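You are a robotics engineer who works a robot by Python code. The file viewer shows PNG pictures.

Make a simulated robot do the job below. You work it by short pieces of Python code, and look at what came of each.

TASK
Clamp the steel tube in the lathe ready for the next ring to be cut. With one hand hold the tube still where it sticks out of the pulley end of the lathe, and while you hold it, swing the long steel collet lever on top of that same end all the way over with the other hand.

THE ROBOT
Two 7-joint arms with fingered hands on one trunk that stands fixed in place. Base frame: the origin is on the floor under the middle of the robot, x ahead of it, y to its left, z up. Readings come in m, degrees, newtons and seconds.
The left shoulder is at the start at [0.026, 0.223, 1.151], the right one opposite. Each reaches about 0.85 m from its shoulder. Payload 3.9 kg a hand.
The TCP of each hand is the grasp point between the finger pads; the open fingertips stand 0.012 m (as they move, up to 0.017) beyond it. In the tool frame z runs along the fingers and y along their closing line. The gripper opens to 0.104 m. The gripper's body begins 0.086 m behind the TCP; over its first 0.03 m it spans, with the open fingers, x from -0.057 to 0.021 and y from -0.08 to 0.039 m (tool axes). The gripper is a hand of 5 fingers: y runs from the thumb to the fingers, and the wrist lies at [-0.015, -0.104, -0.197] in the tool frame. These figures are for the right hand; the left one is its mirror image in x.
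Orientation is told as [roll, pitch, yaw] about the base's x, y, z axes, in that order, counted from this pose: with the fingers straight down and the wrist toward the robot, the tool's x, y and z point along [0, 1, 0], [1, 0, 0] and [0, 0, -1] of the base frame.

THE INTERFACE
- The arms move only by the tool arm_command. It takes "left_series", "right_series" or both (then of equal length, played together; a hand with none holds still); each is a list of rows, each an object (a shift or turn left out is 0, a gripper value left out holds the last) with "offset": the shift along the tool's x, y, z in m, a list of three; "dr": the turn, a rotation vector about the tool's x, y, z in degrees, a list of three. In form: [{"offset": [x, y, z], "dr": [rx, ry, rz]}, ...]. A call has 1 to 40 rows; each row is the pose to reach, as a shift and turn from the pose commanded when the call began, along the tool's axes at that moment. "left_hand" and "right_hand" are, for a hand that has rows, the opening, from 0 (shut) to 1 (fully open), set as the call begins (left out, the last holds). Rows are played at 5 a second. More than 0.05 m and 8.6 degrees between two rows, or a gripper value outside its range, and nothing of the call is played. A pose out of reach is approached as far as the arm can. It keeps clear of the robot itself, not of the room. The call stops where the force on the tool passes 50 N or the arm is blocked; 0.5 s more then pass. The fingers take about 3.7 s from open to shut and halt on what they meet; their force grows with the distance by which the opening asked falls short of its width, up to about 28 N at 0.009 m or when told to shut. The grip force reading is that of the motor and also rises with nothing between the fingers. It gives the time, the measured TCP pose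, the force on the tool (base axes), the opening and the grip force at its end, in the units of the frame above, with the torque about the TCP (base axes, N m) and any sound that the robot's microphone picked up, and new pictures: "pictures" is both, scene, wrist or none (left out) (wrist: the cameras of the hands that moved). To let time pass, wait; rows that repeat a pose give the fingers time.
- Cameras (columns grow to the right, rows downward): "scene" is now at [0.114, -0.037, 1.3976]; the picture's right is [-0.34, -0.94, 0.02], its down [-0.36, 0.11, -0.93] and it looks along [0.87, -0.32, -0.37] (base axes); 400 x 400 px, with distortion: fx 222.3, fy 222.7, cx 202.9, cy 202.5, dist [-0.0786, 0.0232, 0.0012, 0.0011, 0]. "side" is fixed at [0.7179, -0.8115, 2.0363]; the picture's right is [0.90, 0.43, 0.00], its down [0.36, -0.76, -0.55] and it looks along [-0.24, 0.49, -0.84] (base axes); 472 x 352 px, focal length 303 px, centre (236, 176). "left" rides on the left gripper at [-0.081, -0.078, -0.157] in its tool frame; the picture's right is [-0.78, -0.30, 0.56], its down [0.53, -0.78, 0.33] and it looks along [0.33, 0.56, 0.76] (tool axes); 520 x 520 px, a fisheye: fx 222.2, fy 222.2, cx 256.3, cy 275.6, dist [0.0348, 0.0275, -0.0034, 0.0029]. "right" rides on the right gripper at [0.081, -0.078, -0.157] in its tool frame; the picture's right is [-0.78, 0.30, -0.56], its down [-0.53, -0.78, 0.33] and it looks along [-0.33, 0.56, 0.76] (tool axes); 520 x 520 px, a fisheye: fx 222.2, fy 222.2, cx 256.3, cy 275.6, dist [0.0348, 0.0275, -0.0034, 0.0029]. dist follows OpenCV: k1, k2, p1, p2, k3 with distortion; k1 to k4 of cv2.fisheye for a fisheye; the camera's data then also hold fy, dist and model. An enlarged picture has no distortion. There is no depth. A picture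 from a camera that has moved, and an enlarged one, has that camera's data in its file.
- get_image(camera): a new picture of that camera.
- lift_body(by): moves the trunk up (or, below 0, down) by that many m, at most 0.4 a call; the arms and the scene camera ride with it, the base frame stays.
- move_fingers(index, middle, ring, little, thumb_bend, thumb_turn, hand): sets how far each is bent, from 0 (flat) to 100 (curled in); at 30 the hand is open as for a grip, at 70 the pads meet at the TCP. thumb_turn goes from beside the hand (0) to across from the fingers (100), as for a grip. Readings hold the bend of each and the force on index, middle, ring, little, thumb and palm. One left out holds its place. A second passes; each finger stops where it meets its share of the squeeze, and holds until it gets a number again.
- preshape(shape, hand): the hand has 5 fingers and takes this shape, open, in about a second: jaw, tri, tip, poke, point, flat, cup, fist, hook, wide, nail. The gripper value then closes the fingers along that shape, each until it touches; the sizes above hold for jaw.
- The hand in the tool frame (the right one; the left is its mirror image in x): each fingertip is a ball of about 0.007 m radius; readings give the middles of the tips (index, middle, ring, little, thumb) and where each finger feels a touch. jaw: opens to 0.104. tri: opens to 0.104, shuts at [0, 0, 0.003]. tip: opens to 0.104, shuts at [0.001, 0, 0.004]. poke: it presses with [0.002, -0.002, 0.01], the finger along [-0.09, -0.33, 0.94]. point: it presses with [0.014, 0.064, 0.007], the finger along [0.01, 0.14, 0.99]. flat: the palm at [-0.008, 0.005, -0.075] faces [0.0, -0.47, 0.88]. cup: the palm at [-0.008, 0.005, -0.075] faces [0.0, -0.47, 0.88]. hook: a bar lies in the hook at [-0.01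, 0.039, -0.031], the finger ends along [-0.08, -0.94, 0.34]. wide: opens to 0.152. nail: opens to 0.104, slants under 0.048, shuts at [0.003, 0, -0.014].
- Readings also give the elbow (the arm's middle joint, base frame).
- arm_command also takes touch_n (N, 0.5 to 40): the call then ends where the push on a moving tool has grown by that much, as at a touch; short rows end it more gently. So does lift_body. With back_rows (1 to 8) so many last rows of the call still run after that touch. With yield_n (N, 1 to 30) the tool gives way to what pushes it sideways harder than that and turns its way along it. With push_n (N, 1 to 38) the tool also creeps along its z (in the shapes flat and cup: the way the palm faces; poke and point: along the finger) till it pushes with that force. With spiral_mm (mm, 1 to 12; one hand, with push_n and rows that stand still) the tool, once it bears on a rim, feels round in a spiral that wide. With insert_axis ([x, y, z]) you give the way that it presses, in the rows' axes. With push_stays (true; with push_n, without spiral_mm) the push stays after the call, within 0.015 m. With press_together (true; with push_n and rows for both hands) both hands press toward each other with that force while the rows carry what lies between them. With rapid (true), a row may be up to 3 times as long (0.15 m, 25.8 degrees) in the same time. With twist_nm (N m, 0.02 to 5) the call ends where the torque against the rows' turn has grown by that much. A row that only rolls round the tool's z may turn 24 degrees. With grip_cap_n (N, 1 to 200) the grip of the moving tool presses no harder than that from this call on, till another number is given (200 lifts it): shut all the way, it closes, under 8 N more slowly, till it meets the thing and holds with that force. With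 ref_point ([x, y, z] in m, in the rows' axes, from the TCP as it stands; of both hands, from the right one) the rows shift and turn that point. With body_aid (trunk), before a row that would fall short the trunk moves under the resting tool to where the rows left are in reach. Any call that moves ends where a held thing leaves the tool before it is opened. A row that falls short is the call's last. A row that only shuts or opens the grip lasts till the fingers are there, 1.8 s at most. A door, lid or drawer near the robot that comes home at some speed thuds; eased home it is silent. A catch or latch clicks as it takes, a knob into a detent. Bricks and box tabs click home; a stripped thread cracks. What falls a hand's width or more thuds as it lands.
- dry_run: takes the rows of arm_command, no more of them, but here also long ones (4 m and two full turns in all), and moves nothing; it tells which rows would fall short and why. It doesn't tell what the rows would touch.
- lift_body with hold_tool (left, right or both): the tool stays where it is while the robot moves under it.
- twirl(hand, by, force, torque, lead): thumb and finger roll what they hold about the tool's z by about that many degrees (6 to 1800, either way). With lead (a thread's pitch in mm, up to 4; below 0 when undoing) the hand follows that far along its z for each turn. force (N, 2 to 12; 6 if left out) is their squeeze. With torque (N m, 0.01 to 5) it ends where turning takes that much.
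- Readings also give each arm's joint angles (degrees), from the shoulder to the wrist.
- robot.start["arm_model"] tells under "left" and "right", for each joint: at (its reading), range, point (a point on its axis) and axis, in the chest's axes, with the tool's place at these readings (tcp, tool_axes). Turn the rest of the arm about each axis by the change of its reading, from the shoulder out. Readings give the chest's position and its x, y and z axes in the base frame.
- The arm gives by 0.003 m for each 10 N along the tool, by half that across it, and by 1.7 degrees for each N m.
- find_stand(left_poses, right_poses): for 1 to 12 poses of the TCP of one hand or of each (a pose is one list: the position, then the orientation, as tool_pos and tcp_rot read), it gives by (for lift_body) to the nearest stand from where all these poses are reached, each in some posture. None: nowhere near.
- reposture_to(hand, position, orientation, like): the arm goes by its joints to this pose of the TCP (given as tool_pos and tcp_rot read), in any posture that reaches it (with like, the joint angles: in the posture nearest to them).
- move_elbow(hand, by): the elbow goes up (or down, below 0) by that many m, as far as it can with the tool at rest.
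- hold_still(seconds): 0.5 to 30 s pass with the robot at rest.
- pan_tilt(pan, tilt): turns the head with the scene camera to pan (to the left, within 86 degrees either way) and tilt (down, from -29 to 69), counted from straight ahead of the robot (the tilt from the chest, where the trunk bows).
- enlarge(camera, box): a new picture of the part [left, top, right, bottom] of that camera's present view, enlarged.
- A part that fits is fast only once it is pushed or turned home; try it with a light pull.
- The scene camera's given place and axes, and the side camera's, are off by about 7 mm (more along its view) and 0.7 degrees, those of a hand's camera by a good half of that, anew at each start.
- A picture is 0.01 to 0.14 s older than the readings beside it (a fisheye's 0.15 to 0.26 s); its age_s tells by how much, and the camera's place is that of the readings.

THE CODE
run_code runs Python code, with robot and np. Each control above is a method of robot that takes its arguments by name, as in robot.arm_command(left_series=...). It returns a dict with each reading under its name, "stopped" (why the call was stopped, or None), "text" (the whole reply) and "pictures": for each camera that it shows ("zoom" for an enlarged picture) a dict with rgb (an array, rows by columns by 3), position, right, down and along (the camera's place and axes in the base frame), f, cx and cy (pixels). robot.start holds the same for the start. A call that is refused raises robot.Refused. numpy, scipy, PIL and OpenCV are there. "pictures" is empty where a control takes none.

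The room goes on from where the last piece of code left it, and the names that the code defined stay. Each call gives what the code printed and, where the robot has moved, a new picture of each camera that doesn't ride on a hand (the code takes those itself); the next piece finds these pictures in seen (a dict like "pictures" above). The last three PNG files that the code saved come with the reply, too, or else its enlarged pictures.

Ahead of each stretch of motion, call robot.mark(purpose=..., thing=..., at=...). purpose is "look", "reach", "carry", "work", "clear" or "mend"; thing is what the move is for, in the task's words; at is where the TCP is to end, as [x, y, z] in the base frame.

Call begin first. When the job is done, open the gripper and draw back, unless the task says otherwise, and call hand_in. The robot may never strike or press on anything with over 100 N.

Request:
begin()

```text
The code runs in /workdir/runs/start0.
clock: 0.0
left_tool_pos: [0.2985, -0.0386, 1.4724]
left_tcp_rot: [0.0, -0.2, 0.0]
left_force: [-0.6, -0.6, -0.4]
left_moment: [0.01, 0.02, 0.0]
left_opening: 0.1034
left_grip_force: 0.1
left_shape: jaw
left_bend: [30.0, 30.0, 30.0, 30.0, 30.0, 97.0]
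left_finger forces: [0.1, 0.0, 0.0, 0.0, 0.1, 0.0]
left_fingertips: [[-0.0056, 0.0583, 0.003], [0.0105, 0.0584, 0.0038], [0.0276, 0.0592, -0.0004], [0.0428, 0.0576, -0.0192], [0.0, -0.0587, 0.0013]]
left_joint angles: [162.8, -2.8, -84.0, 44.7, -68.3, 115.1, -125.8]
left_elbow: [0.1375, 0.1874, 1.4555]
right_tool_pos: [0.2493, -0.3582, 1.3879]
right_tcp_rot: [0.0, 0.0, 0.0]
right_force: [-0.2, 0.2, 0.2]
right_moment: [0.01, 0.03, 0.03]
right_opening: 0.104
right_grip_force: 0.2
right_shape: jaw
right_bend: [30.0, 30.0, 30.0, 30.0, 30.0, 97.0]
right_finger forces: [0.0, 0.0, 0.1, 0.0, 0.1, 0.0]
right_fingertips: [[0.0061, 0.0577, 0.0031], [-0.0109, 0.0589, 0.0036], [-0.0278, 0.0594, 0.0004], [-0.0426, 0.0565, -0.0195], [0.0004, -0.0589, 0.0017]]
right_joint angles: [24.8, 130.8, 33.0, 90.2, -50.2, 99.9, -158.7]
right_elbow: [-0.0398, -0.4626, 1.3636]
trunk travel left (down, up): [-0.267, 0.124]
chest position: [-0.0152, -0.0014, 1.1518]
chest axes: [[0.9984, -0.0001, -0.0557], [0.0002, 1.0, 0.0019], [0.0557, -0.0019, 0.9984]]
head pan, tilt: [-19.9, 18.8]
at 0 s; pictures: scene, side
```

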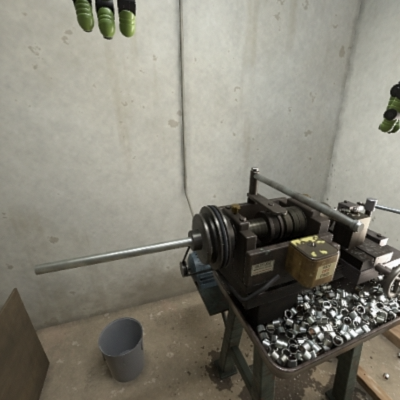

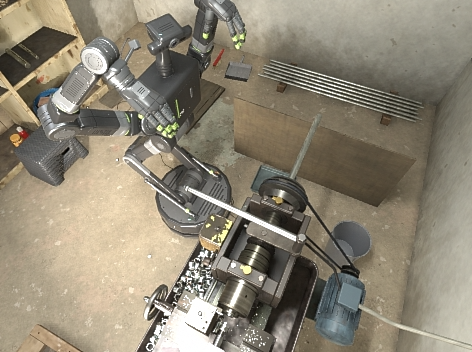

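```python
from PIL import Image
import json
print(robot.start.keys())
for k,v in robot.start['pictures'].items():
    print(k,{a:b for a,b in v.items() if a!='rgb'})
z1=robot.enlarge(camera='scene',box=[170,140,370,340])
z2=robot.enlarge(camera='side',box=[170,150,350,330])
z3=robot.enlarge(camera='side',box=[250,100,350,200])
print(robot.start['arm_model'])
```

```text
dict_keys(['stopped', 'text', 'clock', 'left_tool_pos', 'left_tcp_rot', 'left_force', 'left_moment', 'left_opening', 'left_grip_force', 'left_shape', 'left_bend', 'left_finger forces', 'left_fingertips', 'left_joint angles', 'left_elbow', 'right_tool_pos', 'right_tcp_rot', 'right_force', 'right_moment', 'right_opening', 'right_grip_force', 'right_shape', 'right_bend', 'right_finger forces', 'right_fingertips', 'right_joint angles', 'right_elbow', 'trunk travel left (down, up)', 'chest position', 'chest axes', 'head pan, tilt', 'pictures', 'arm_model'])
scene {'position': array([ 0.114 , -0.037 ,  1.3976]), 'right': array([-0.3399, -0.9403,  0.0171]), 'down': array([-0.3559,  0.1117, -0.9278]), 'along': array([ 0.8705, -0.3215, -0.3726]), 'f': 222.3, 'cx': 202.9, 'cy': 202.5, 'fy': 222.7, 'dist': array([-0.0786,  0.0232,  0.0012,  0.0011,  0.    ]), 'model': 'radial', 'age_s': 0.054}
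right {'position': array([ 0.1718, -0.2778,  1.5432]), 'right': array([ 0.2954, -0.7763,  0.5569]), 'down': array([-0.7769, -0.5344, -0.3328]), 'along': array([ 0.5559, -0.3344, -0.7609]), 'f': 222.2, 'cx': 256.3, 'cy': 275.6, 'fy': 222.2, 'dist': array([ 0.0348,  0.0275, -0.0034,  0.0029]), 'model': 'fisheye', 'age_s': 0.167}
left {'position': array([ 0.2212, -0.1198,  1.6279]), 'right': array([-0.2952, -0.7758, -0.5576]), 'down': array([-0.7763,  0.5349, -0.3334]), 'along': array([ 0.557 ,  0.3344, -0.7603]), 'f': 222.2, 'cx': 256.3, 'cy': 275.6, 'fy': 222.2, 'dist': array([ 0.0348,  0.0275, -0.0034,  0.0029]), 'model': 'fisheye', 'age_s': 0.214}
side {'position': array([ 0.7179, -0.8115,  2.0363]), 'right': array([0.9012, 0.4334, 0.    ]), 'down': array([ 0.3633, -0.7553, -0.5455]), 'along': array([-0.2364,  0.4916, -0.8381]), 'f': 303.1, 'cx': 236.0, 'cy': 176.0, 'age_s': 0.084}
{'left': {'at': [162.85, -2.84, -83.97, 44.66, -68.3, 115.14, -125.75], 'range': [[-66.0, 170.0], [-23.0, 147.0], [-147.0, 147.0], [2.0, 144.0], [-164.0, 164.0], [-115.0, 115.0], [-172.0, 172.0]], 'point': [[0.0412, 0.1558, 0.0004], [0.0412, 0.2253, 0.0002], [0.0702, 0.2206, 0.094], [0.1357, 0.1898, 0.3125], [0.154, 0.1324, 0.3909], [0.1806, -0.0181, 0.5284], [0.2161, -0.0183, 0.4864]], 'axis': [[-0.0001, -1.0, 0.0019], [-0.9552, 0.0007, 0.2959], [-0.2955, 0.0477, -0.9541], [0.9484, -0.1056, -0.299], [-0.1294, 0.732, -0.6689], [0.6197, 0.5863, 0.5218], [-0.6458, 0.0031, 0.7635]], 'slides': [False, False, False, False, False, False, False], 'tcp': [0.296, -0.0339, 0.3374], 'tool_axes': [[0.0001, 1.0, -0.004], [0.9984, 0.0001, 0.0563], [0.0563, -0.004, -0.9984]]}, 'right': {'at': [24.84, 130.81, 32.99, 90.2, -50.23, 99.93, -158.68], 'range': [[-66.0, 170.0], [-23.0, 147.0], [-147.0, 147.0], [2.0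, 144.0], [-164.0, 164.0], [-115.0, 115.0], [-172.0, 172.0]], 'point': [[0.0411, -0.1513, 0.0009], [0.0411, -0.2208, 0.0011], [0.0142, -0.2951, 0.0595], [-0.0368, -0.4613, 0.2104], [0.0148, -0.4415, 0.2924], [0.1361, -0.3675, 0.441], [0.1716, -0.3676, 0.399]], 'axis': [[-0.0001, -1.0, 0.0019], [-0.908, -0.0007, -0.4191], [-0.274, -0.7557, 0.5949], [-0.7604, 0.5489, 0.3471], [0.5898, 0.3599, 0.7229], [-0.2775, 0.931, -0.2372], [0.6452, -0.0023, -0.764]], 'slides': [False, False, False, False, False, False, False], 'tcp': [0.2513, -0.3531, 0.2498], 'tool_axes': [[0.0003, 1.0, -0.0028], [0.9985, -0.0001, 0.0555], [0.0555, -0.0028, -0.9985]]}}
at 0 s; pictures: 002_zoom.png, 003_zoom.png, 004_zoom.png
```

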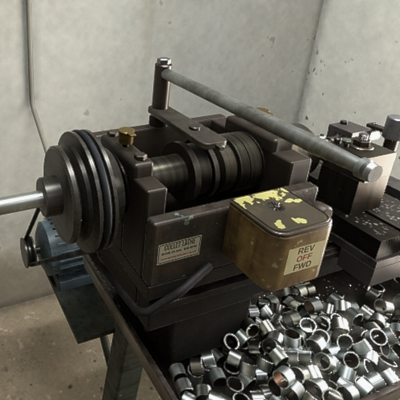

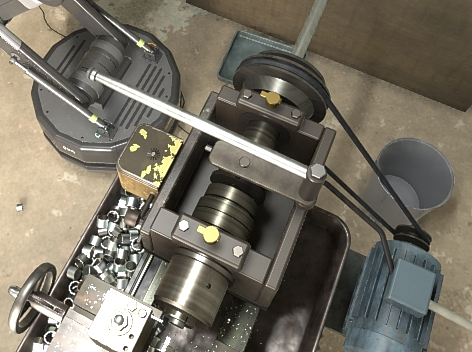

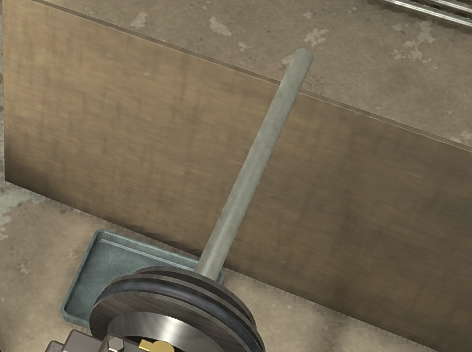

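```python
import cv2
def ray(c,u,v):
    if 'dist' in c and c.get('model') in('radial','fisheye') :
        K=np.array([[c['f'],0,c['cx']],[0,c.get('fy',c['f']),c['cy']],[0,0,1.]])
        p=np.array([[[u,v]]],float)
        if c['model']=='fisheye': x,y=cv2.fisheye.undistortPoints(p,K,np.array(c['dist']))[0,0]
        else: x,y=cv2.undistortPoints(p,K,np.array(c['dist']))[0,0]
    else:
        x=(u-c['cx'])/c['f'];y=(v-c['cy'])/c.get('fy',c['f'])
    d=c['right']*x+c['down']*y+c['along']
    return np.array(c['position']),d/np.linalg.norm(d)
def proj(c,P):
    d=np.array(P)-c['position']
    q=np.array([d@c['right'],d@c['down'],d@c['along']])
    if 'dist' in c and c.get('model') in('radial','fisheye'):
        K=np.array([[c['f'],0,c['cx']],[0,c.get('fy',c['f']),c['cy']],[0,0,1.]])
        if c['model']=='fisheye': return cv2.fisheye.projectPoints(q.reshape(1,1,3),np.zeros(3),np.zeros(3),K,np.array(c['dist']))[0].ravel()
        return cv2.projectPoints(q.reshape(1,1,3),np.zeros(3),np.zeros(3),K,np.array(c['dist']))[0].ravel()
    return np.array([c['cx']+c['f']*q[0]/q[2],c['cy']+c.get('fy',c['f'])*q[1]/q[2]])
def tri(*rs):
    A=np.zeros((3,3));b=np.zeros(3)
    for o,d in rs:
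        M=np.eye(3)-np.outer(d,d);A+=M;b+=M@o
    P=np.linalg.solve(A,b)
    return P.round(4),[round(float(np.linalg.norm(np.cross(P-o,d))),4) for o,d in rs]
def save(c,name,s=2):
    im=Image.fromarray(c['rgb']);im=im.resize((im.width*s,im.height*s),Image.LANCZOS);im.save(name)
Z1=z1['pictures']['zoom'];Z2=z2['pictures']['zoom'];Z3=z3['pictures']['zoom']
for Z in(Z1,Z2,Z3):print({a:b for a,b in Z.items() if a!='rgb'},Z['rgb'].shape)
S0=robot.start['pictures']
print('post top',tri(ray(Z1,163,60),ray(Z2,318,171)))
print('lever end',tri(ray(Z1,373,172),ray(Z2,90,74)))
print('tube end',tri(ray(S0['scene'],36,270),ray(Z3,305,52)))
print('tube at pulley',tri(ray(Z1,45,198),ray(Z3,207,275)))
save(S0['left'],'l.png');save(S0['right'],'r.png');save(S0['scene'],'s.png')
```

```text
{'position': array([ 0.114 , -0.037 ,  1.3976]), 'right': array([-0.3399, -0.9403,  0.0171]), 'down': array([-0.3559,  0.1117, -0.9278]), 'along': array([ 0.8705, -0.3215, -0.3726]), 'f': 422.9, 'cx': 64.4, 'cy': 124.4, 'age_s': 0.054} (400, 400, 3)
{'position': array([ 0.7179, -0.8115,  2.0363]), 'right': array([0.9012, 0.4334, 0.    ]), 'down': array([ 0.3633, -0.7553, -0.5455]), 'along': array([-0.2364,  0.4916, -0.8381]), 'f': 592.7, 'cx': 189.1, 'cy': 50.8, 'age_s': 0.084} (352, 472, 3)
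{'position': array([ 0.7179, -0.8115,  2.0363]), 'right': array([0.9012, 0.4334, 0.    ]), 'down': array([ 0.3633, -0.7553, -0.5455]), 'along': array([-0.2364,  0.4916, -0.8381]), 'f': 1066.8, 'cx': 10.7, 'cy': 267.5, 'age_s': 0.084} (352, 472, 3)
post top (array([ 0.7437, -0.4477,  1.2304]), [0.0042, 0.0042])
lever end (array([ 0.3545, -0.4386,  1.2084]), [0.0048, 0.0048])
tube end (array([0.6349, 0.1995, 1.0599]), [0.0094, 0.0094])
tube at pulley (array([ 0.6317, -0.1838,  1.0755]), [0.0177, 0.0177])
at 0 s; pictures: l.png, r.png, s.png
```

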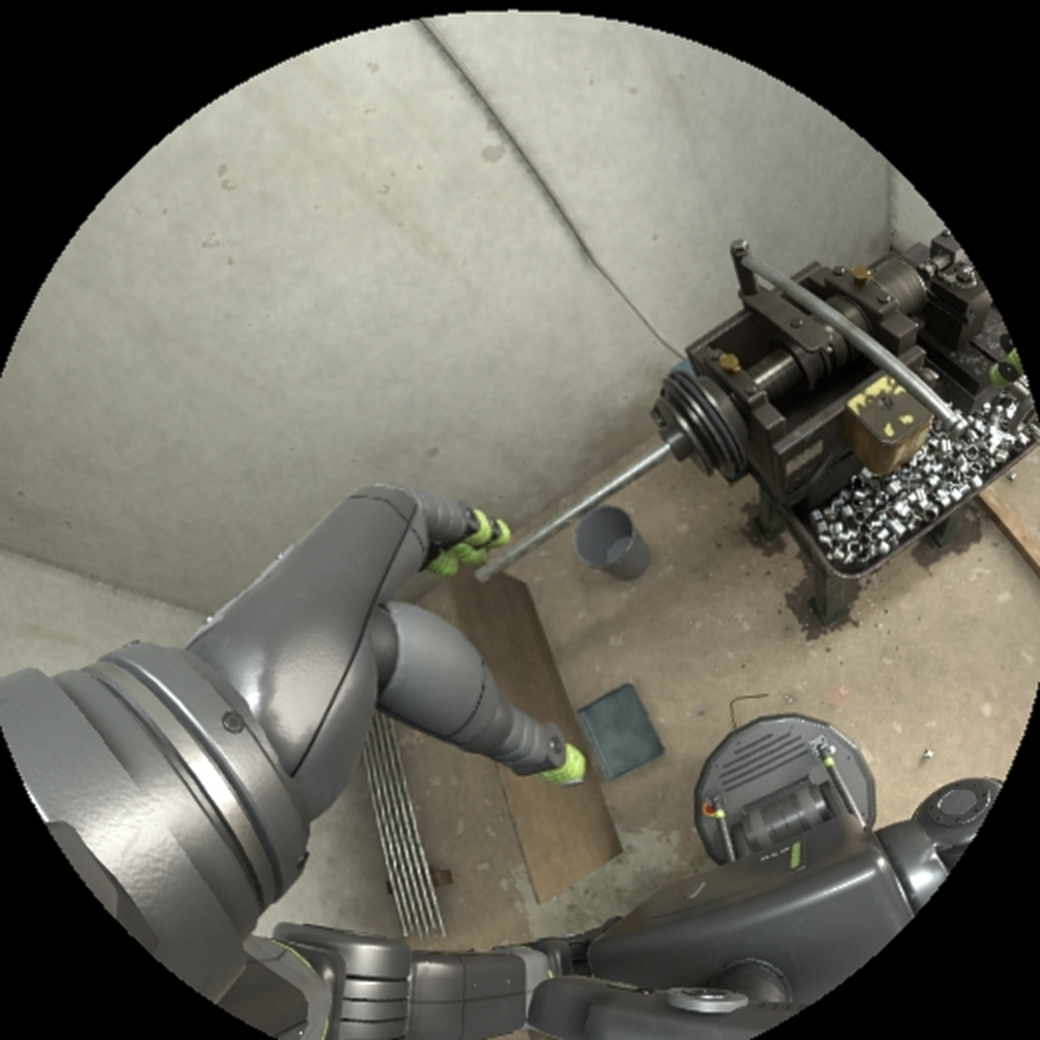

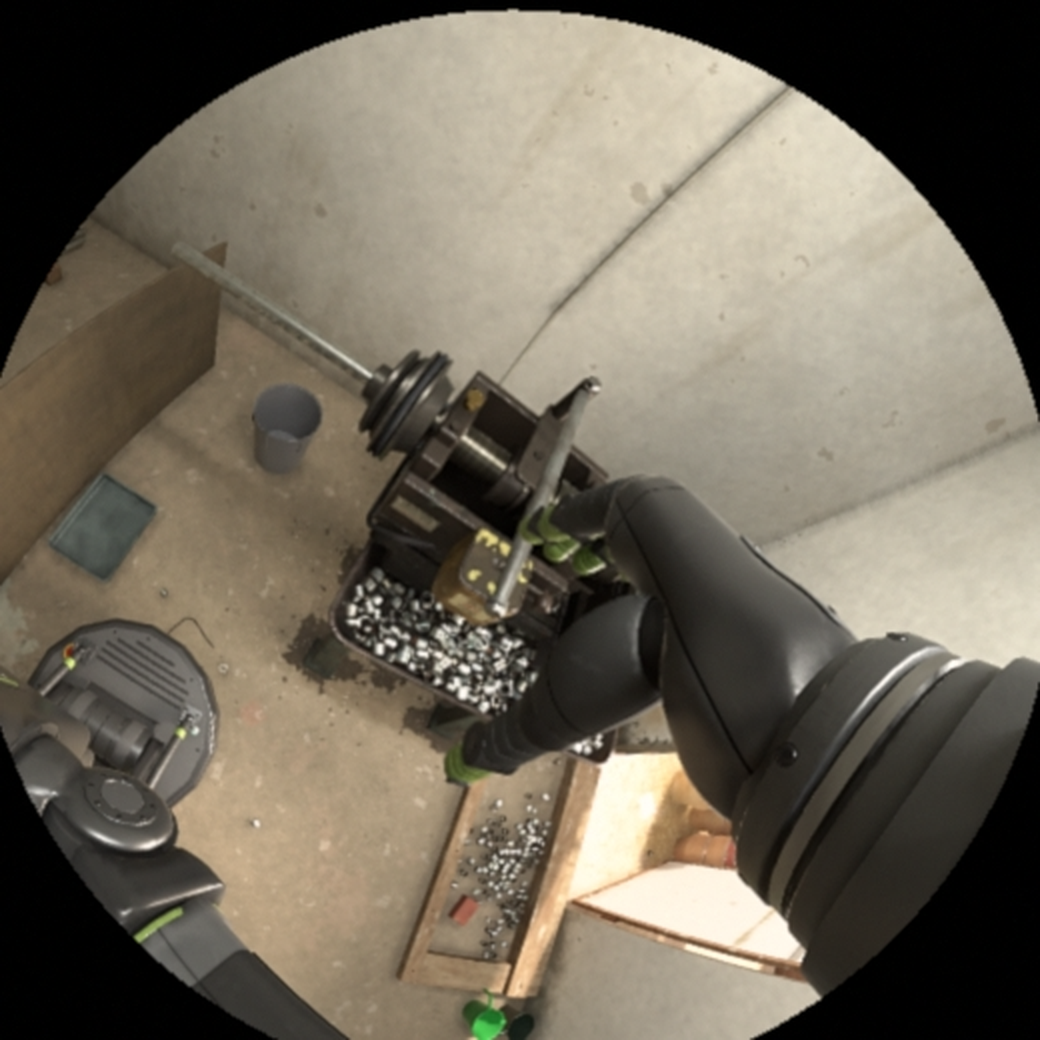

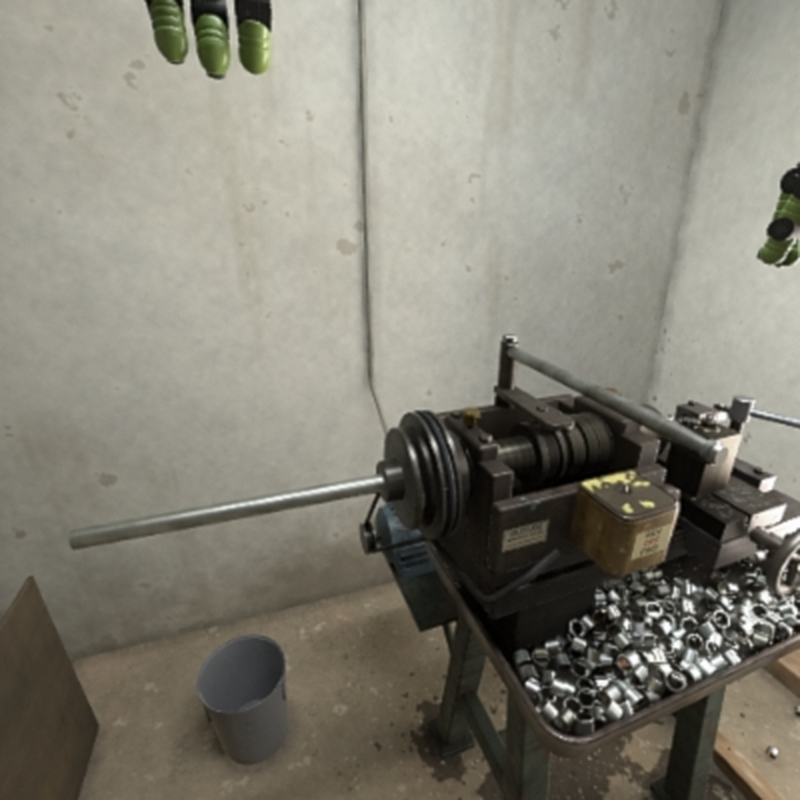

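```python
za=robot.enlarge(camera='side',box=[225,195,315,285])['pictures']['zoom'];save(za,'a.png')
zb=robot.enlarge(camera='scene',box=[230,160,320,250])['pictures']['zoom'];save(zb,'b.png')
zc=robot.enlarge(camera='right',box=[190,170,330,320])['pictures']['zoom'];save(zc,'c.png')
```

```text
at 0 s; pictures: a.png, b.png, c.png
```

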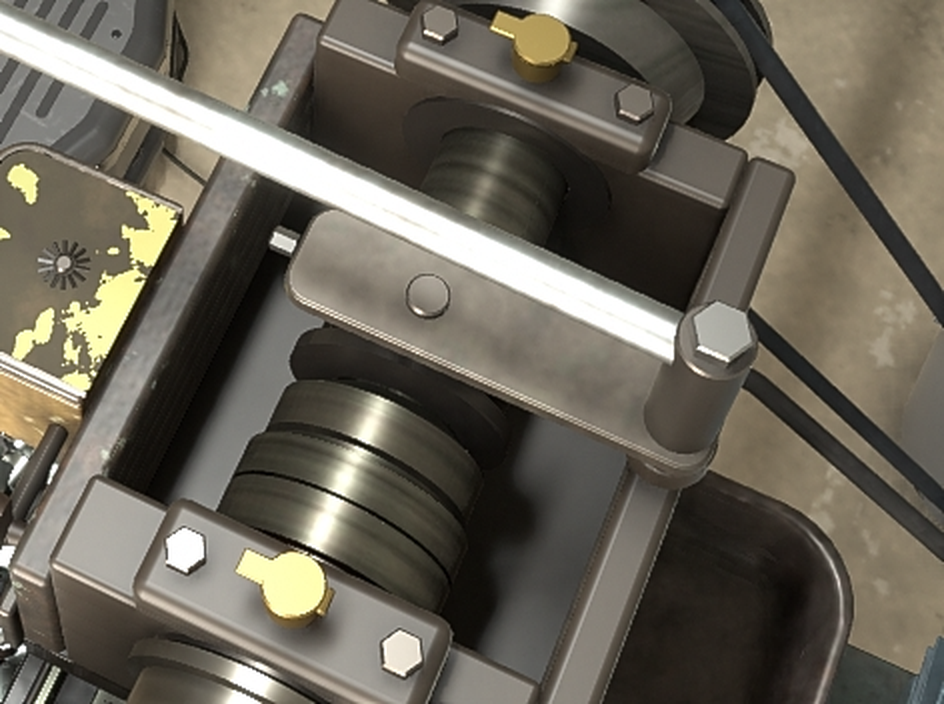

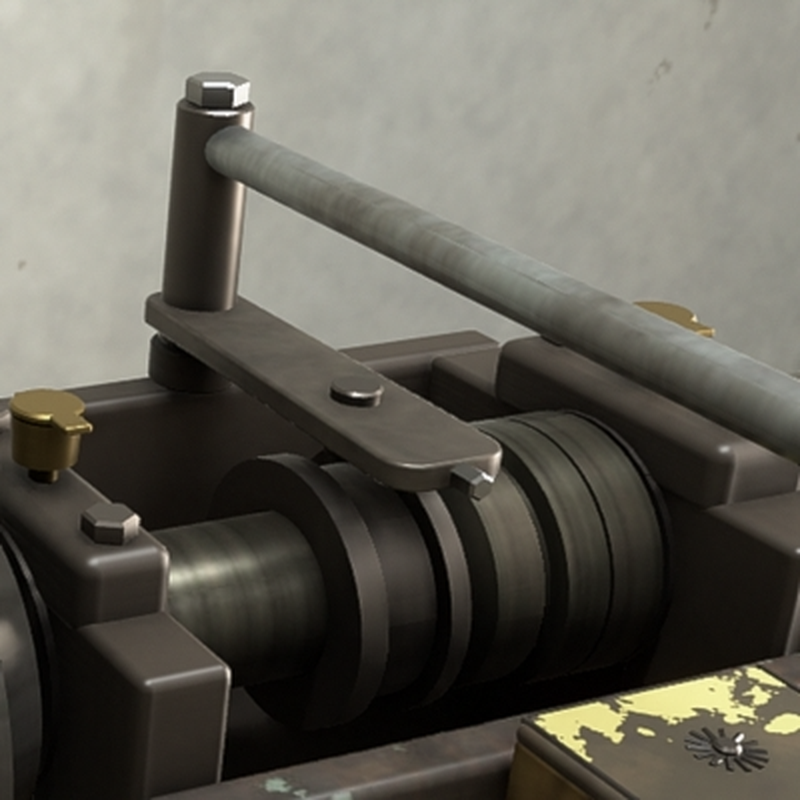

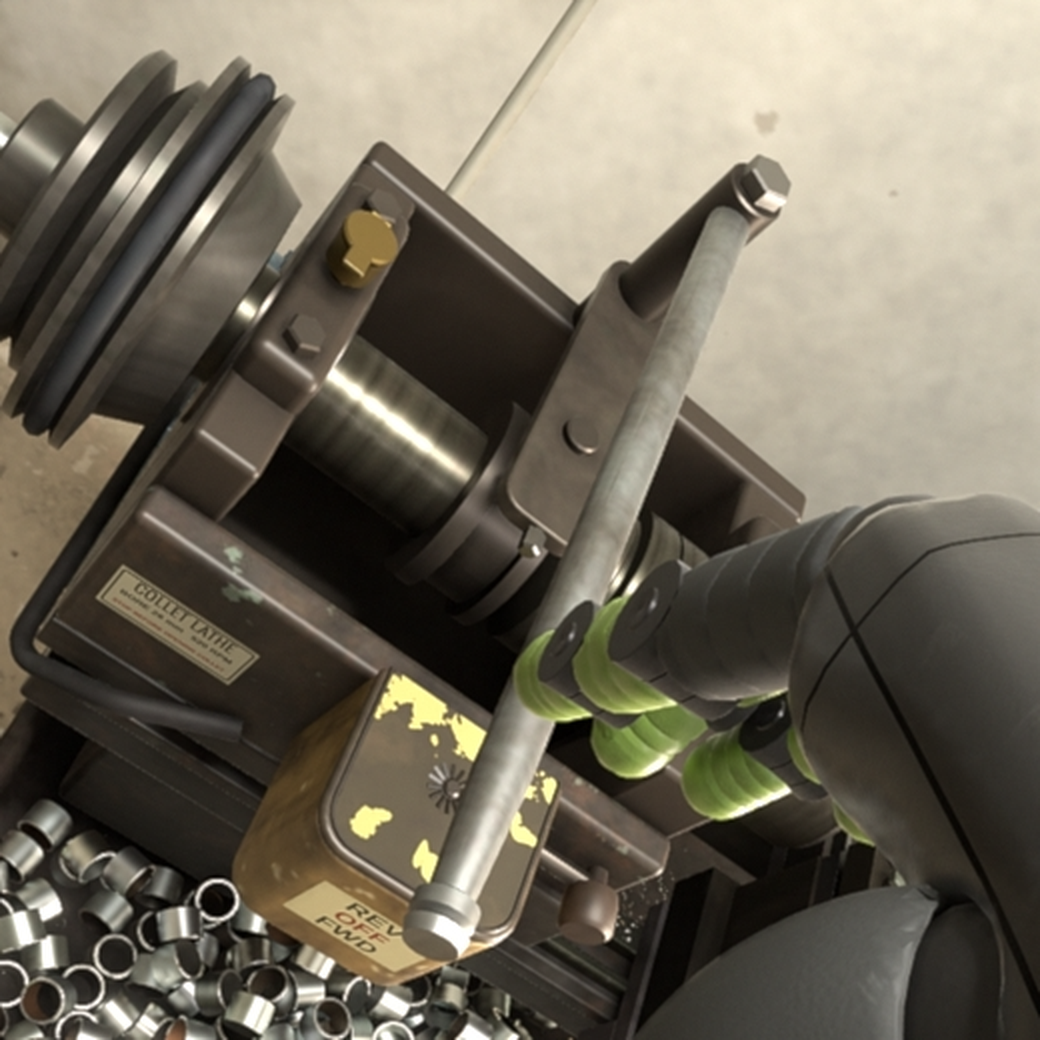

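```python
zd=robot.enlarge(camera='scene',box=[245,252,280,287])['pictures']['zoom'];save(zd,'a.png')
ze=robot.enlarge(camera='left',box=[350,105,500,255])['pictures']['zoom'];save(ze,'b.png')
zf=robot.enlarge(camera='side',box=[180,262,270,352])['pictures']['zoom'];save(zf,'c.png')
```

```text
at 0 s; pictures: a.png, b.png, c.png
```

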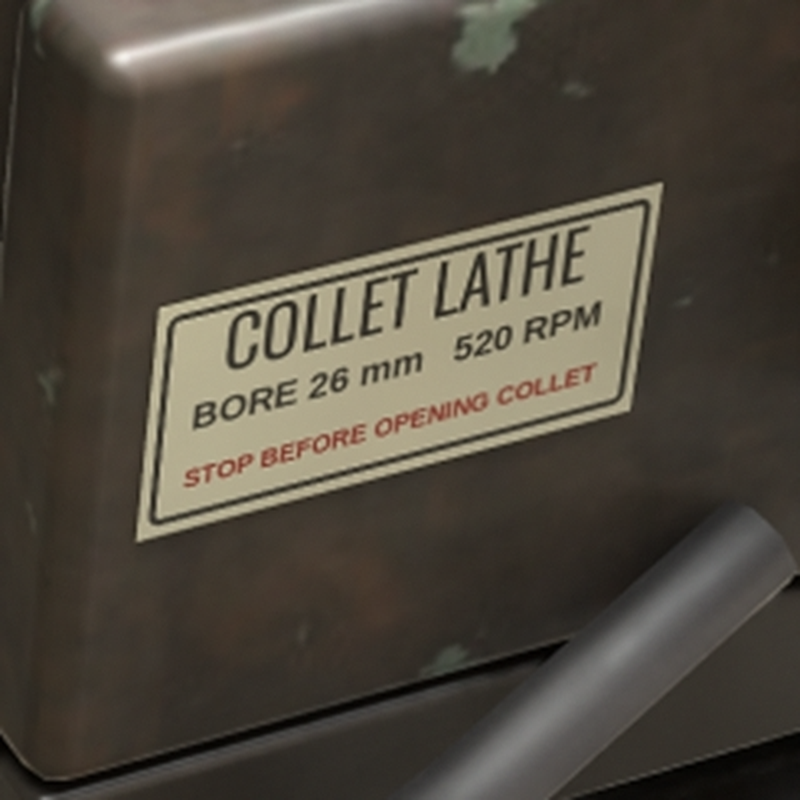

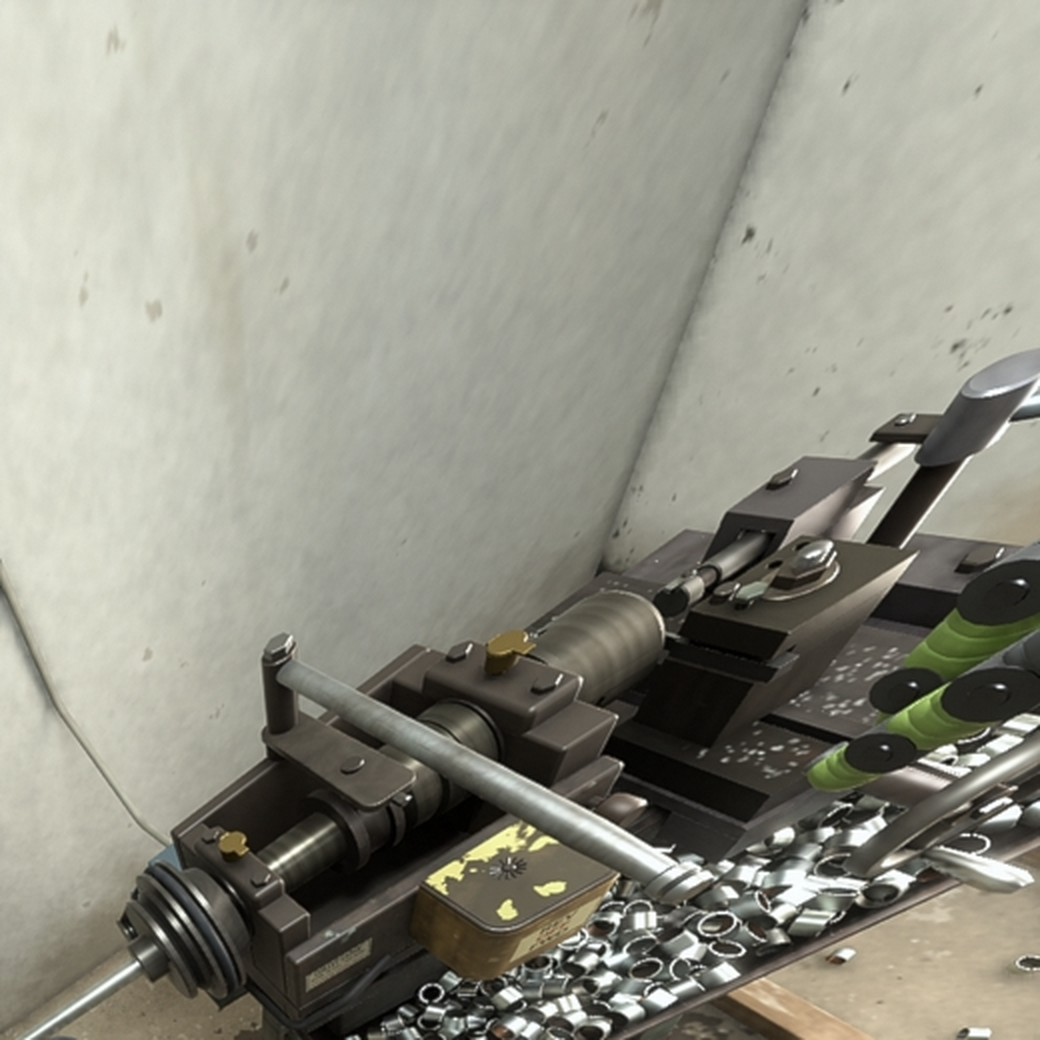

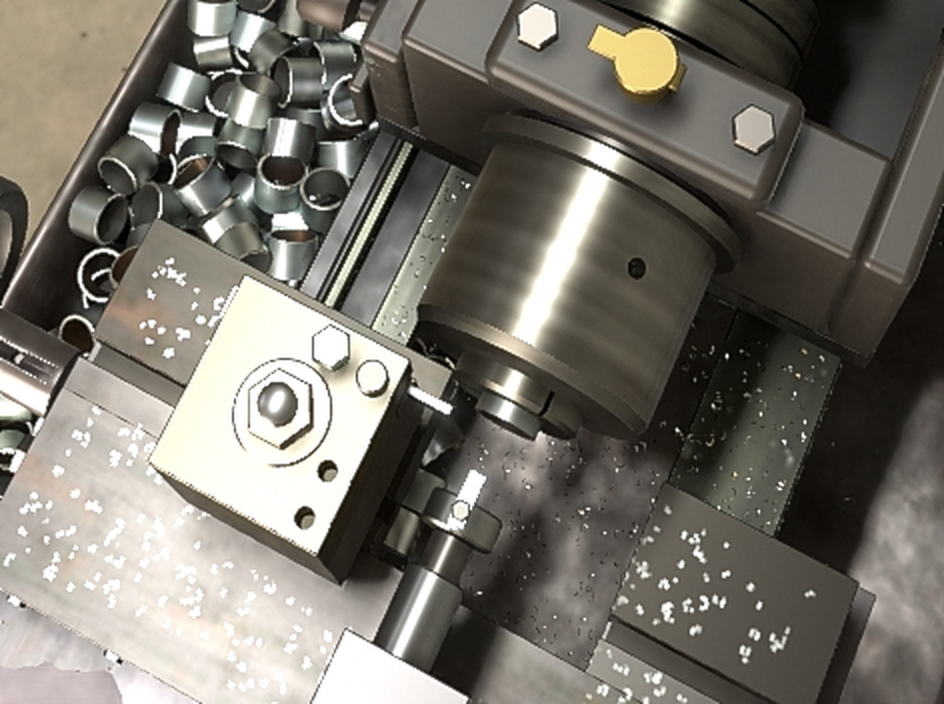

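```python
zg=robot.enlarge(camera='scene',box=[25,165,215,355])['pictures']['zoom'];save(zg,'a.png')
zh=robot.enlarge(camera='left',box=[230,175,370,315])['pictures']['zoom'];save(zh,'b.png')
zi=robot.enlarge(camera='right',box=[80,100,210,230])['pictures']['zoom'];save(zi,'c.png')
```

```text
at 0 s; pictures: a.png, b.png, c.png
```

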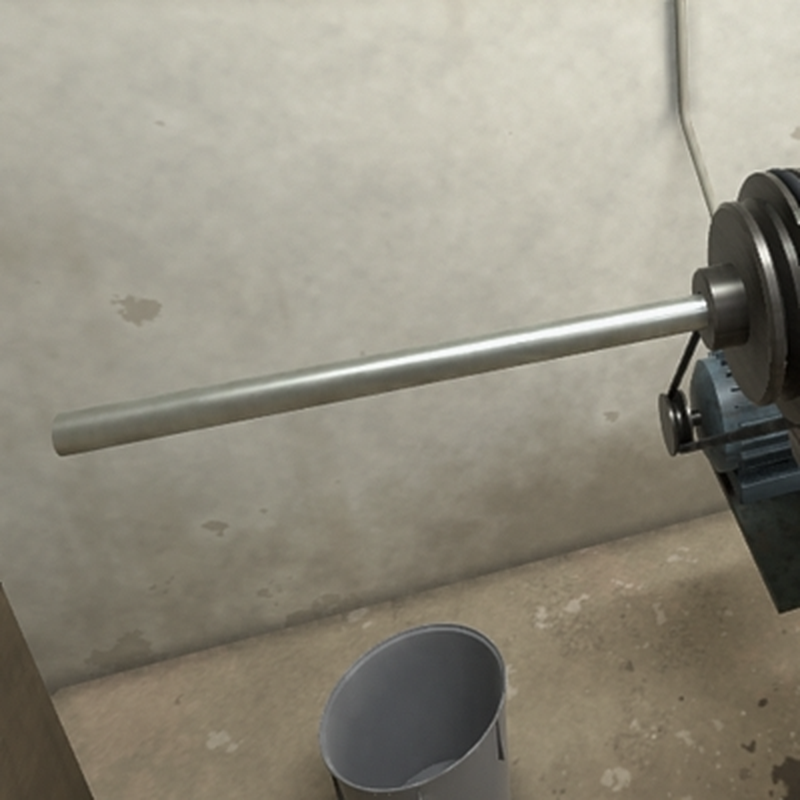

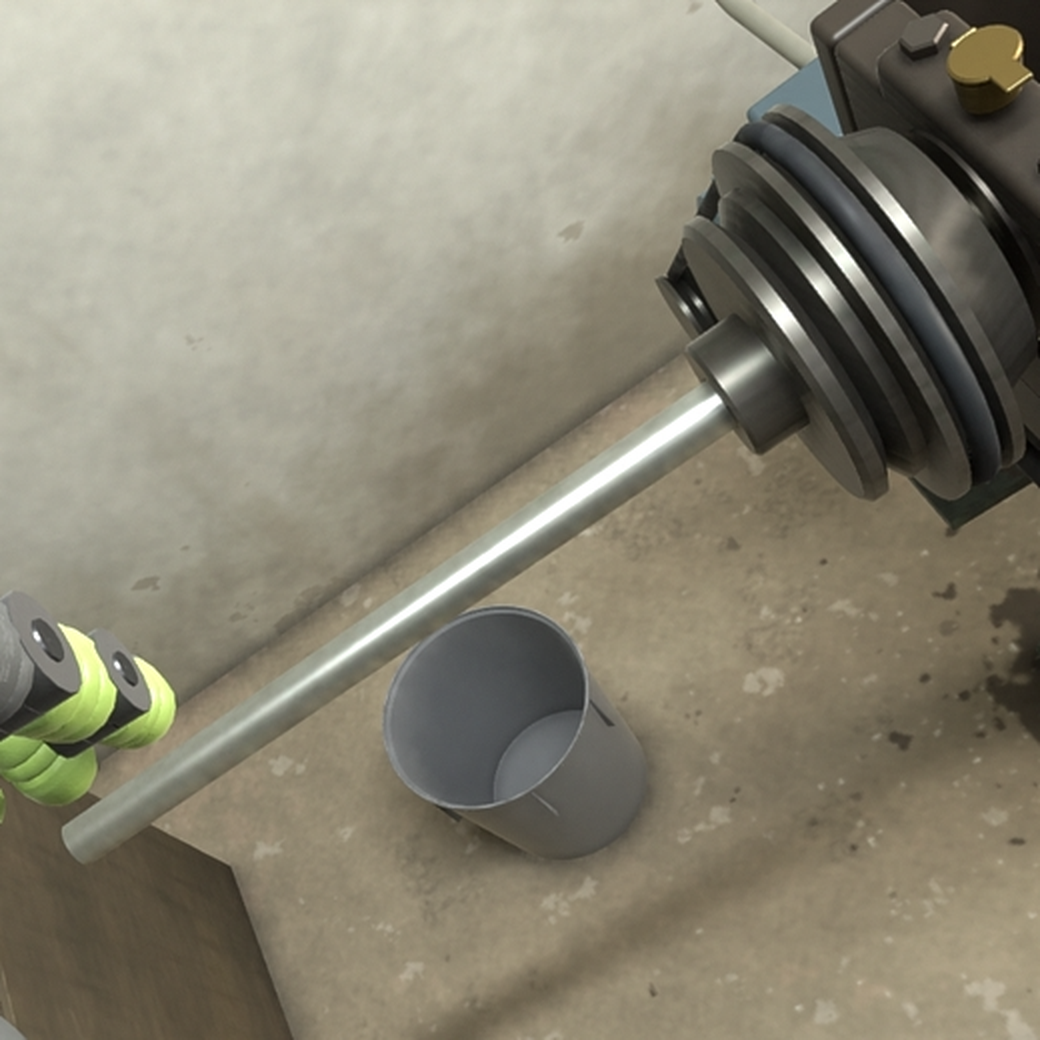

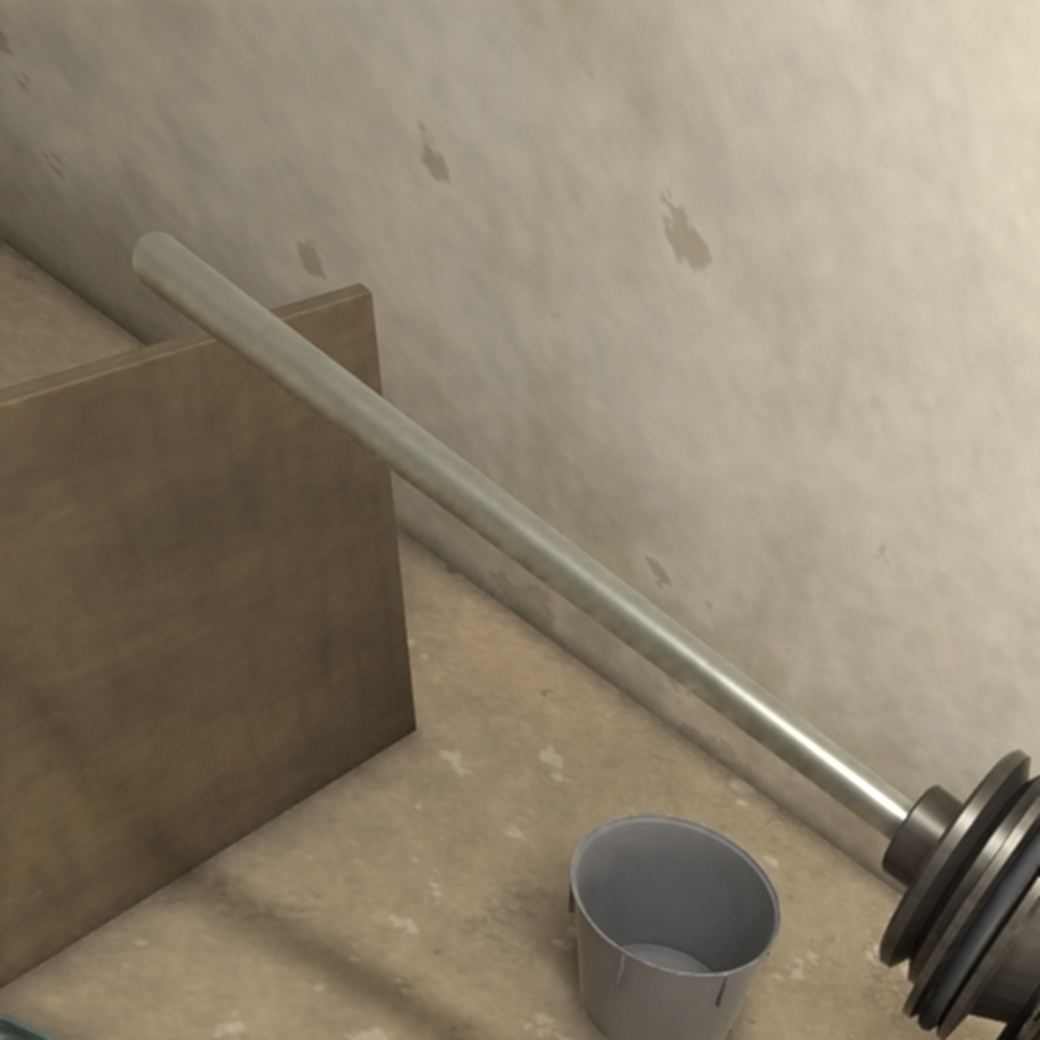

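```python
from scipy.optimize import least_squares
from scipy.spatial.transform import Rotation as Rot, Slerp
obs={
'post':[('side',za,722/2,330/2),('scene',zb,218/2,80/2),('right',zc,769/2,179/2),('left',ze,281/2,642/2)],
'pin':[('side',za,428/2,294/2),('scene',zb,356/2,386/2),('right',zc,583/2,435/2),('left',ze,353/2,763/2)],
'oil':[('side',za,541/2,41/2),('scene',zb,47/2,401/2),('right',zc,370/2,238/2),('left',zh,986/2,53/2)],
'screw':[('side',za,64/2,263/2),('scene',zb,727/2,742/2),('right',zc,453/2,790/2),('left',ze,508/2,866/2)],
'bolt':[('side',za,438/2,20/2),('scene',zb,110/2,514/2),('right',zc,305/2,331/2),('left',ze,260/2,879/2)],
'cap':[('side',Z2,89,73.5),('scene',Z1,375.5,173.5),('right',zc,436/2,940/2)],
'tend':[('side',Z3,304.5,54),('scene',zg,59/2,435/2),('right',zi,155/2,255/2),('left',zh,77/2,844/2)],
'tin':[('scene',zg,703/2,312/2),('left',zh,724/2,405/2),('right',zi,912/2,829/2)],
'board':[('right',zi,367/2,288/2),('left',zh,231/2,866/2),('scene',S0['scene'],31/2,577/2)],
'fspot':[('right',zi,797/2,966/2),('left',zh,561/2,607/2),('scene',zg,562/2,607/2)],
}
del obs['fspot']
for k,o in obs.items(): print(k,tri(*[ray(c,u,v) for _,c,u,v in o]))
cams=['side','scene','left','right'];names=list(obs)
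def adj(c,p):
    R=Rot.from_rotvec(p[3:]).as_matrix();B=np.array([c['right'],c['down'],c['along']]).T
    B2=B@R
    d=dict(c);d['position']=c['position']+B@p[:3];d['right'],d['down'],d['along']=B2.T
    return d
def ba(obs):
    names=list(obs)
    def res(x):
        r=[]
        for i,cn in enumerate(cams):
            s=1 if i<2 else .55
            r+=list(x[6*i:6*i+3]/(s*np.array([.004,.004,.006])))+list(x[6*i+3:6*i+6]/(s*np.radians(.45)))
        for j,k in enumerate(names):
            P=x[24+3*j:27+3*j]
            for cn,c,u,v in obs[k]:
                i=cams.index(cn);o,d=ray(adj(c,x[6*i:6*i+6]),u,v)
                r+=list(np.cross(P-o,d)/np.linalg.norm(P-o)/(0.0012 if k not in('board','tin') else .003))
        return np.array(r)
    x0=np.concatenate([np.zeros(24)]+[tri(*[ray(c,u,v) for _,c,u,v in obs[k]])[0] for k in names])
    s=least_squares(res,x0)
    cov=np.linalg.inv(s.jac.T@s.jac)
    print('cost',s.cost)
    for i,cn in enumerate(cams):print(cn,s.x[6*i:6*i+3].round(4),np.degrees(s.x[6*i+3:6*i+6]).round(2))
    P={k:s.x[24+3*j:27+3*j] for j,k in enumerate(names)}
    for j,k in enumerate(names):print(k,P[k].round(4),np.sqrt(np.diag(cov))[24+3*j:27+3*j].round(4))
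    return P,{cn:s.x[6*i:6*i+6] for i,cn in enumerate(cams)}
P,CE=ba(obs)
```

```text
post (array([ 0.7407, -0.4435,  1.2253]), [0.006, 0.01, 0.0021, 0.0101])
pin (array([ 0.6325, -0.4404,  1.141 ]), [0.0055, 0.0107, 0.0026, 0.0111])
oil (array([ 0.633 , -0.3187,  1.1511]), [0.0048, 0.01, 0.0024, 0.0106])
screw (array([ 0.4797, -0.4693,  1.0818]), [0.0054, 0.0119, 0.0027, 0.0121])
bolt (array([ 0.5869, -0.3174,  1.1318]), [0.0049, 0.0104, 0.0024, 0.0114])
cap (array([ 0.3507, -0.4352,  1.2063]), [0.0048, 0.0064, 0.0035])
tend (array([0.6352, 0.2012, 1.0582]), [0.007, 0.0092, 0.0031, 0.006])
tin (array([ 0.6253, -0.1855,  1.0668]), [0.0062, 0.0109, 0.0055])
board (array([0.5808, 0.1412, 1.0898]), [0.0759, 0.0339, 0.0693])
cost 1038.0908697764778
side [-0.0019  0.0006  0.0056] [-0.33 -0.    0.2 ]
scene [-0.0196  0.006   0.0057] [-0.3   0.88  0.25]
left [ 0.0051 -0.0012 -0.0102] [ 0.38 -0.47 -0.03]
right [ 0.0011 -0.0023 -0.0014] [-0.29 -0.17 -0.88]
post [ 0.7441 -0.4453  1.2202] [0.0039 0.0026 0.0035]
pin [ 0.6363 -0.443   1.1343] [0.0035 0.0026 0.0038]
oil [ 0.6373 -0.3197  1.1436] [0.0035 0.0023 0.0038]
screw [ 0.4829 -0.4734  1.0732] [0.003  0.0027 0.0041]
bolt [ 0.5912 -0.3186  1.1237] [0.0033 0.0023 0.0038]
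cap [ 0.3547 -0.4367  1.1956] [0.0024 0.0025 0.0033]
tend [0.6379 0.2036 1.0496] [0.0045 0.0044 0.0054]
tin [ 0.6408 -0.185   1.0482] [0.0054 0.0026 0.0058]
board [0.7289 0.2518 0.9312] [0.0091 0.0071 0.0099]
at 0 s; pictures: none, as the robot has not moved
```

```python
for c in (zc,zi,S0['right'],ze,zh,S0['left']):print(c['along'],c['right'],c['f'],c['cx'],c['cy'])
obs['board']=[('right',zi,415/2,729/2),('left',zh,231/2,866/2)]
obs['f1']=[('right',zi,797/2,966/2),('left',zh,702/2,820/2)]
obs['f2']=[('right',zi,453/2,762/2),('left',zh,266/2,850/2)]
obs['f3']=[('right',zi,551/2,762/2),('left',zh,285/2,767/2),('scene',zg,222/2,741/2)]
obs['w1']=[('right',zi,657/2,572/2),('left',zh,147/2,583/2),('scene',zg,216/2,527/2)]
for k,o in obs.items(): print(k,tri(*[ray(c,u,v) for _,c,u,v in o]))
```

```text
[ 0.5559 -0.3344 -0.7609] [ 0.2954 -0.7763  0.5569] 706.1 245.8 372.2
[ 0.5559 -0.3344 -0.7609] [ 0.2954 -0.7763  0.5569] 514.9 629.9 627.9
[ 0.5559 -0.3344 -0.7609] [ 0.2954 -0.7763  0.5569] 222.2 256.3 275.6
[ 0.557   0.3344 -0.7603] [-0.2952 -0.7758 -0.5576] 254.1 -25.1 544.7
[ 0.557   0.3344 -0.7603] [-0.2952 -0.7758 -0.5576] 723.1 91.5 379.3
[ 0.557   0.3344 -0.7603] [-0.2952 -0.7758 -0.5576] 222.2 256.3 275.6
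post (array([ 0.7407, -0.4435,  1.2253]), [0.006, 0.01, 0.0021, 0.0101])
pin (array([ 0.6325, -0.4404,  1.141 ]), [0.0055, 0.0107, 0.0026, 0.0111])
oil (array([ 0.633 , -0.3187,  1.1511]), [0.0048, 0.01, 0.0024, 0.0106])
screw (array([ 0.4797, -0.4693,  1.0818]), [0.0054, 0.0119, 0.0027, 0.0121])
bolt (array([ 0.5869, -0.3174,  1.1318]), [0.0049, 0.0104, 0.0024, 0.0114])
cap (array([ 0.3507, -0.4352,  1.2063]), [0.0048, 0.0064, 0.0035])
tend (array([0.6352, 0.2012, 1.0582]), [0.007, 0.0092, 0.0031, 0.006])
tin (array([ 0.6253, -0.1855,  1.0668]), [0.0062, 0.0109, 0.0055])
board (array([ 1.2769,  0.6246, -0.0945]), [0.0064, 0.0064])
f1 (array([ 0.4928, -0.1313,  1.0491]), [0.0625, 0.0625])
f2 (array([ 1.2801,  0.5719, -0.1161]), [0.0062, 0.0062])
f3 (array([1.2751, 0.4208, 0.0329]), [0.0073, 0.0208, 0.0225])
w1 (array([1.4859, 0.4184, 0.2681]), [0.0066, 0.0167, 0.0194])
at 0 s; pictures: none, as the robot has not moved
```

```python
del obs['f1']
FL=['board','f2','f3']
def ba(obs,verbose=True):
    names=list(obs)
    def res(x):
        r=[]
        for i,cn in enumerate(cams):
            s=1 if i<2 else .55
            r+=list(x[6*i:6*i+3]/(s*np.array([.005,.005,.008])))+list(x[6*i+3:6*i+6]/(s*np.radians(.6)))
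        for j,k in enumerate(names):
            P=x[24+3*j:27+3*j]
            if k in FL:r.append(P[2]/.003)
            for cn,c,u,v in obs[k]:
                i=cams.index(cn);o,d=ray(adj(c,x[6*i:6*i+6]),u,v)
                r+=list(np.cross(P-o,d)/np.linalg.norm(P-o)/(0.0012 if k not in('tin','cap') else .003))
        return np.array(r)
    x0=np.concatenate([np.zeros(24)]+[tri(*[ray(c,u,v) for _,c,u,v in obs[k]])[0] for k in names])
    s=least_squares(res,x0)
    cov=np.linalg.inv(s.jac.T@s.jac)
    print('cost',s.cost)
    for i,cn in enumerate(cams):print(cn,s.x[6*i:6*i+3].round(4),np.degrees(s.x[6*i+3:6*i+6]).round(2))
    P={k:s.x[24+3*j:27+3*j] for j,k in enumerate(names)}
    for j,k in enumerate(names):print(k,P[k].round(4),np.sqrt(np.diag(cov))[24+3*j:27+3*j].round(4))
    return P,{cn:s.x[6*i:6*i+6] for i,cn in enumerate(cams)}
P,CE=ba(obs)
```

```text
cost 12.70755624910042
side [-0.0015  0.0002  0.004 ] [-0.16 -0.1   0.22]
scene [-0.0047  0.0044  0.0026] [-0.14 -0.39  0.93]
left [ 0.0003 -0.003  -0.006 ] [ 0.1   0.28 -0.24]
right [-0.0016  0.0002 -0.0005] [ 0.03 -0.07 -0.17]
post [ 0.7425 -0.4444  1.2219] [0.0044 0.0032 0.0038]
pin [ 0.6348 -0.4417  1.1364] [0.0041 0.0032 0.0042]
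oil [ 0.6349 -0.319   1.1471] [0.004  0.0029 0.004 ]
screw [ 0.4818 -0.4714  1.0755] [0.0036 0.0033 0.0046]
bolt [ 0.5888 -0.3178  1.1274] [0.0039 0.0029 0.0042]
cap [ 0.3519 -0.4337  1.1975] [0.0032 0.0033 0.0042]
tend [0.6347 0.202  1.0563] [0.0047 0.0047 0.0052]
tin [ 0.6374 -0.1847  1.054 ] [0.0057 0.0032 0.0059]
board [1.2123e+00 5.7250e-01 1.0000e-04] [0.0094 0.0086 0.003 ]
f2 [ 1.2027e+00  5.1380e-01 -1.0000e-04] [0.0093 0.0084 0.003 ]
f3 [1.3013 0.4403 0.    ] [0.0097 0.0082 0.003 ]
w1 [1.5005 0.4304 0.2563] [0.0187 0.0107 0.0164]
at 0 s; pictures: none, as the robot has not moved
```

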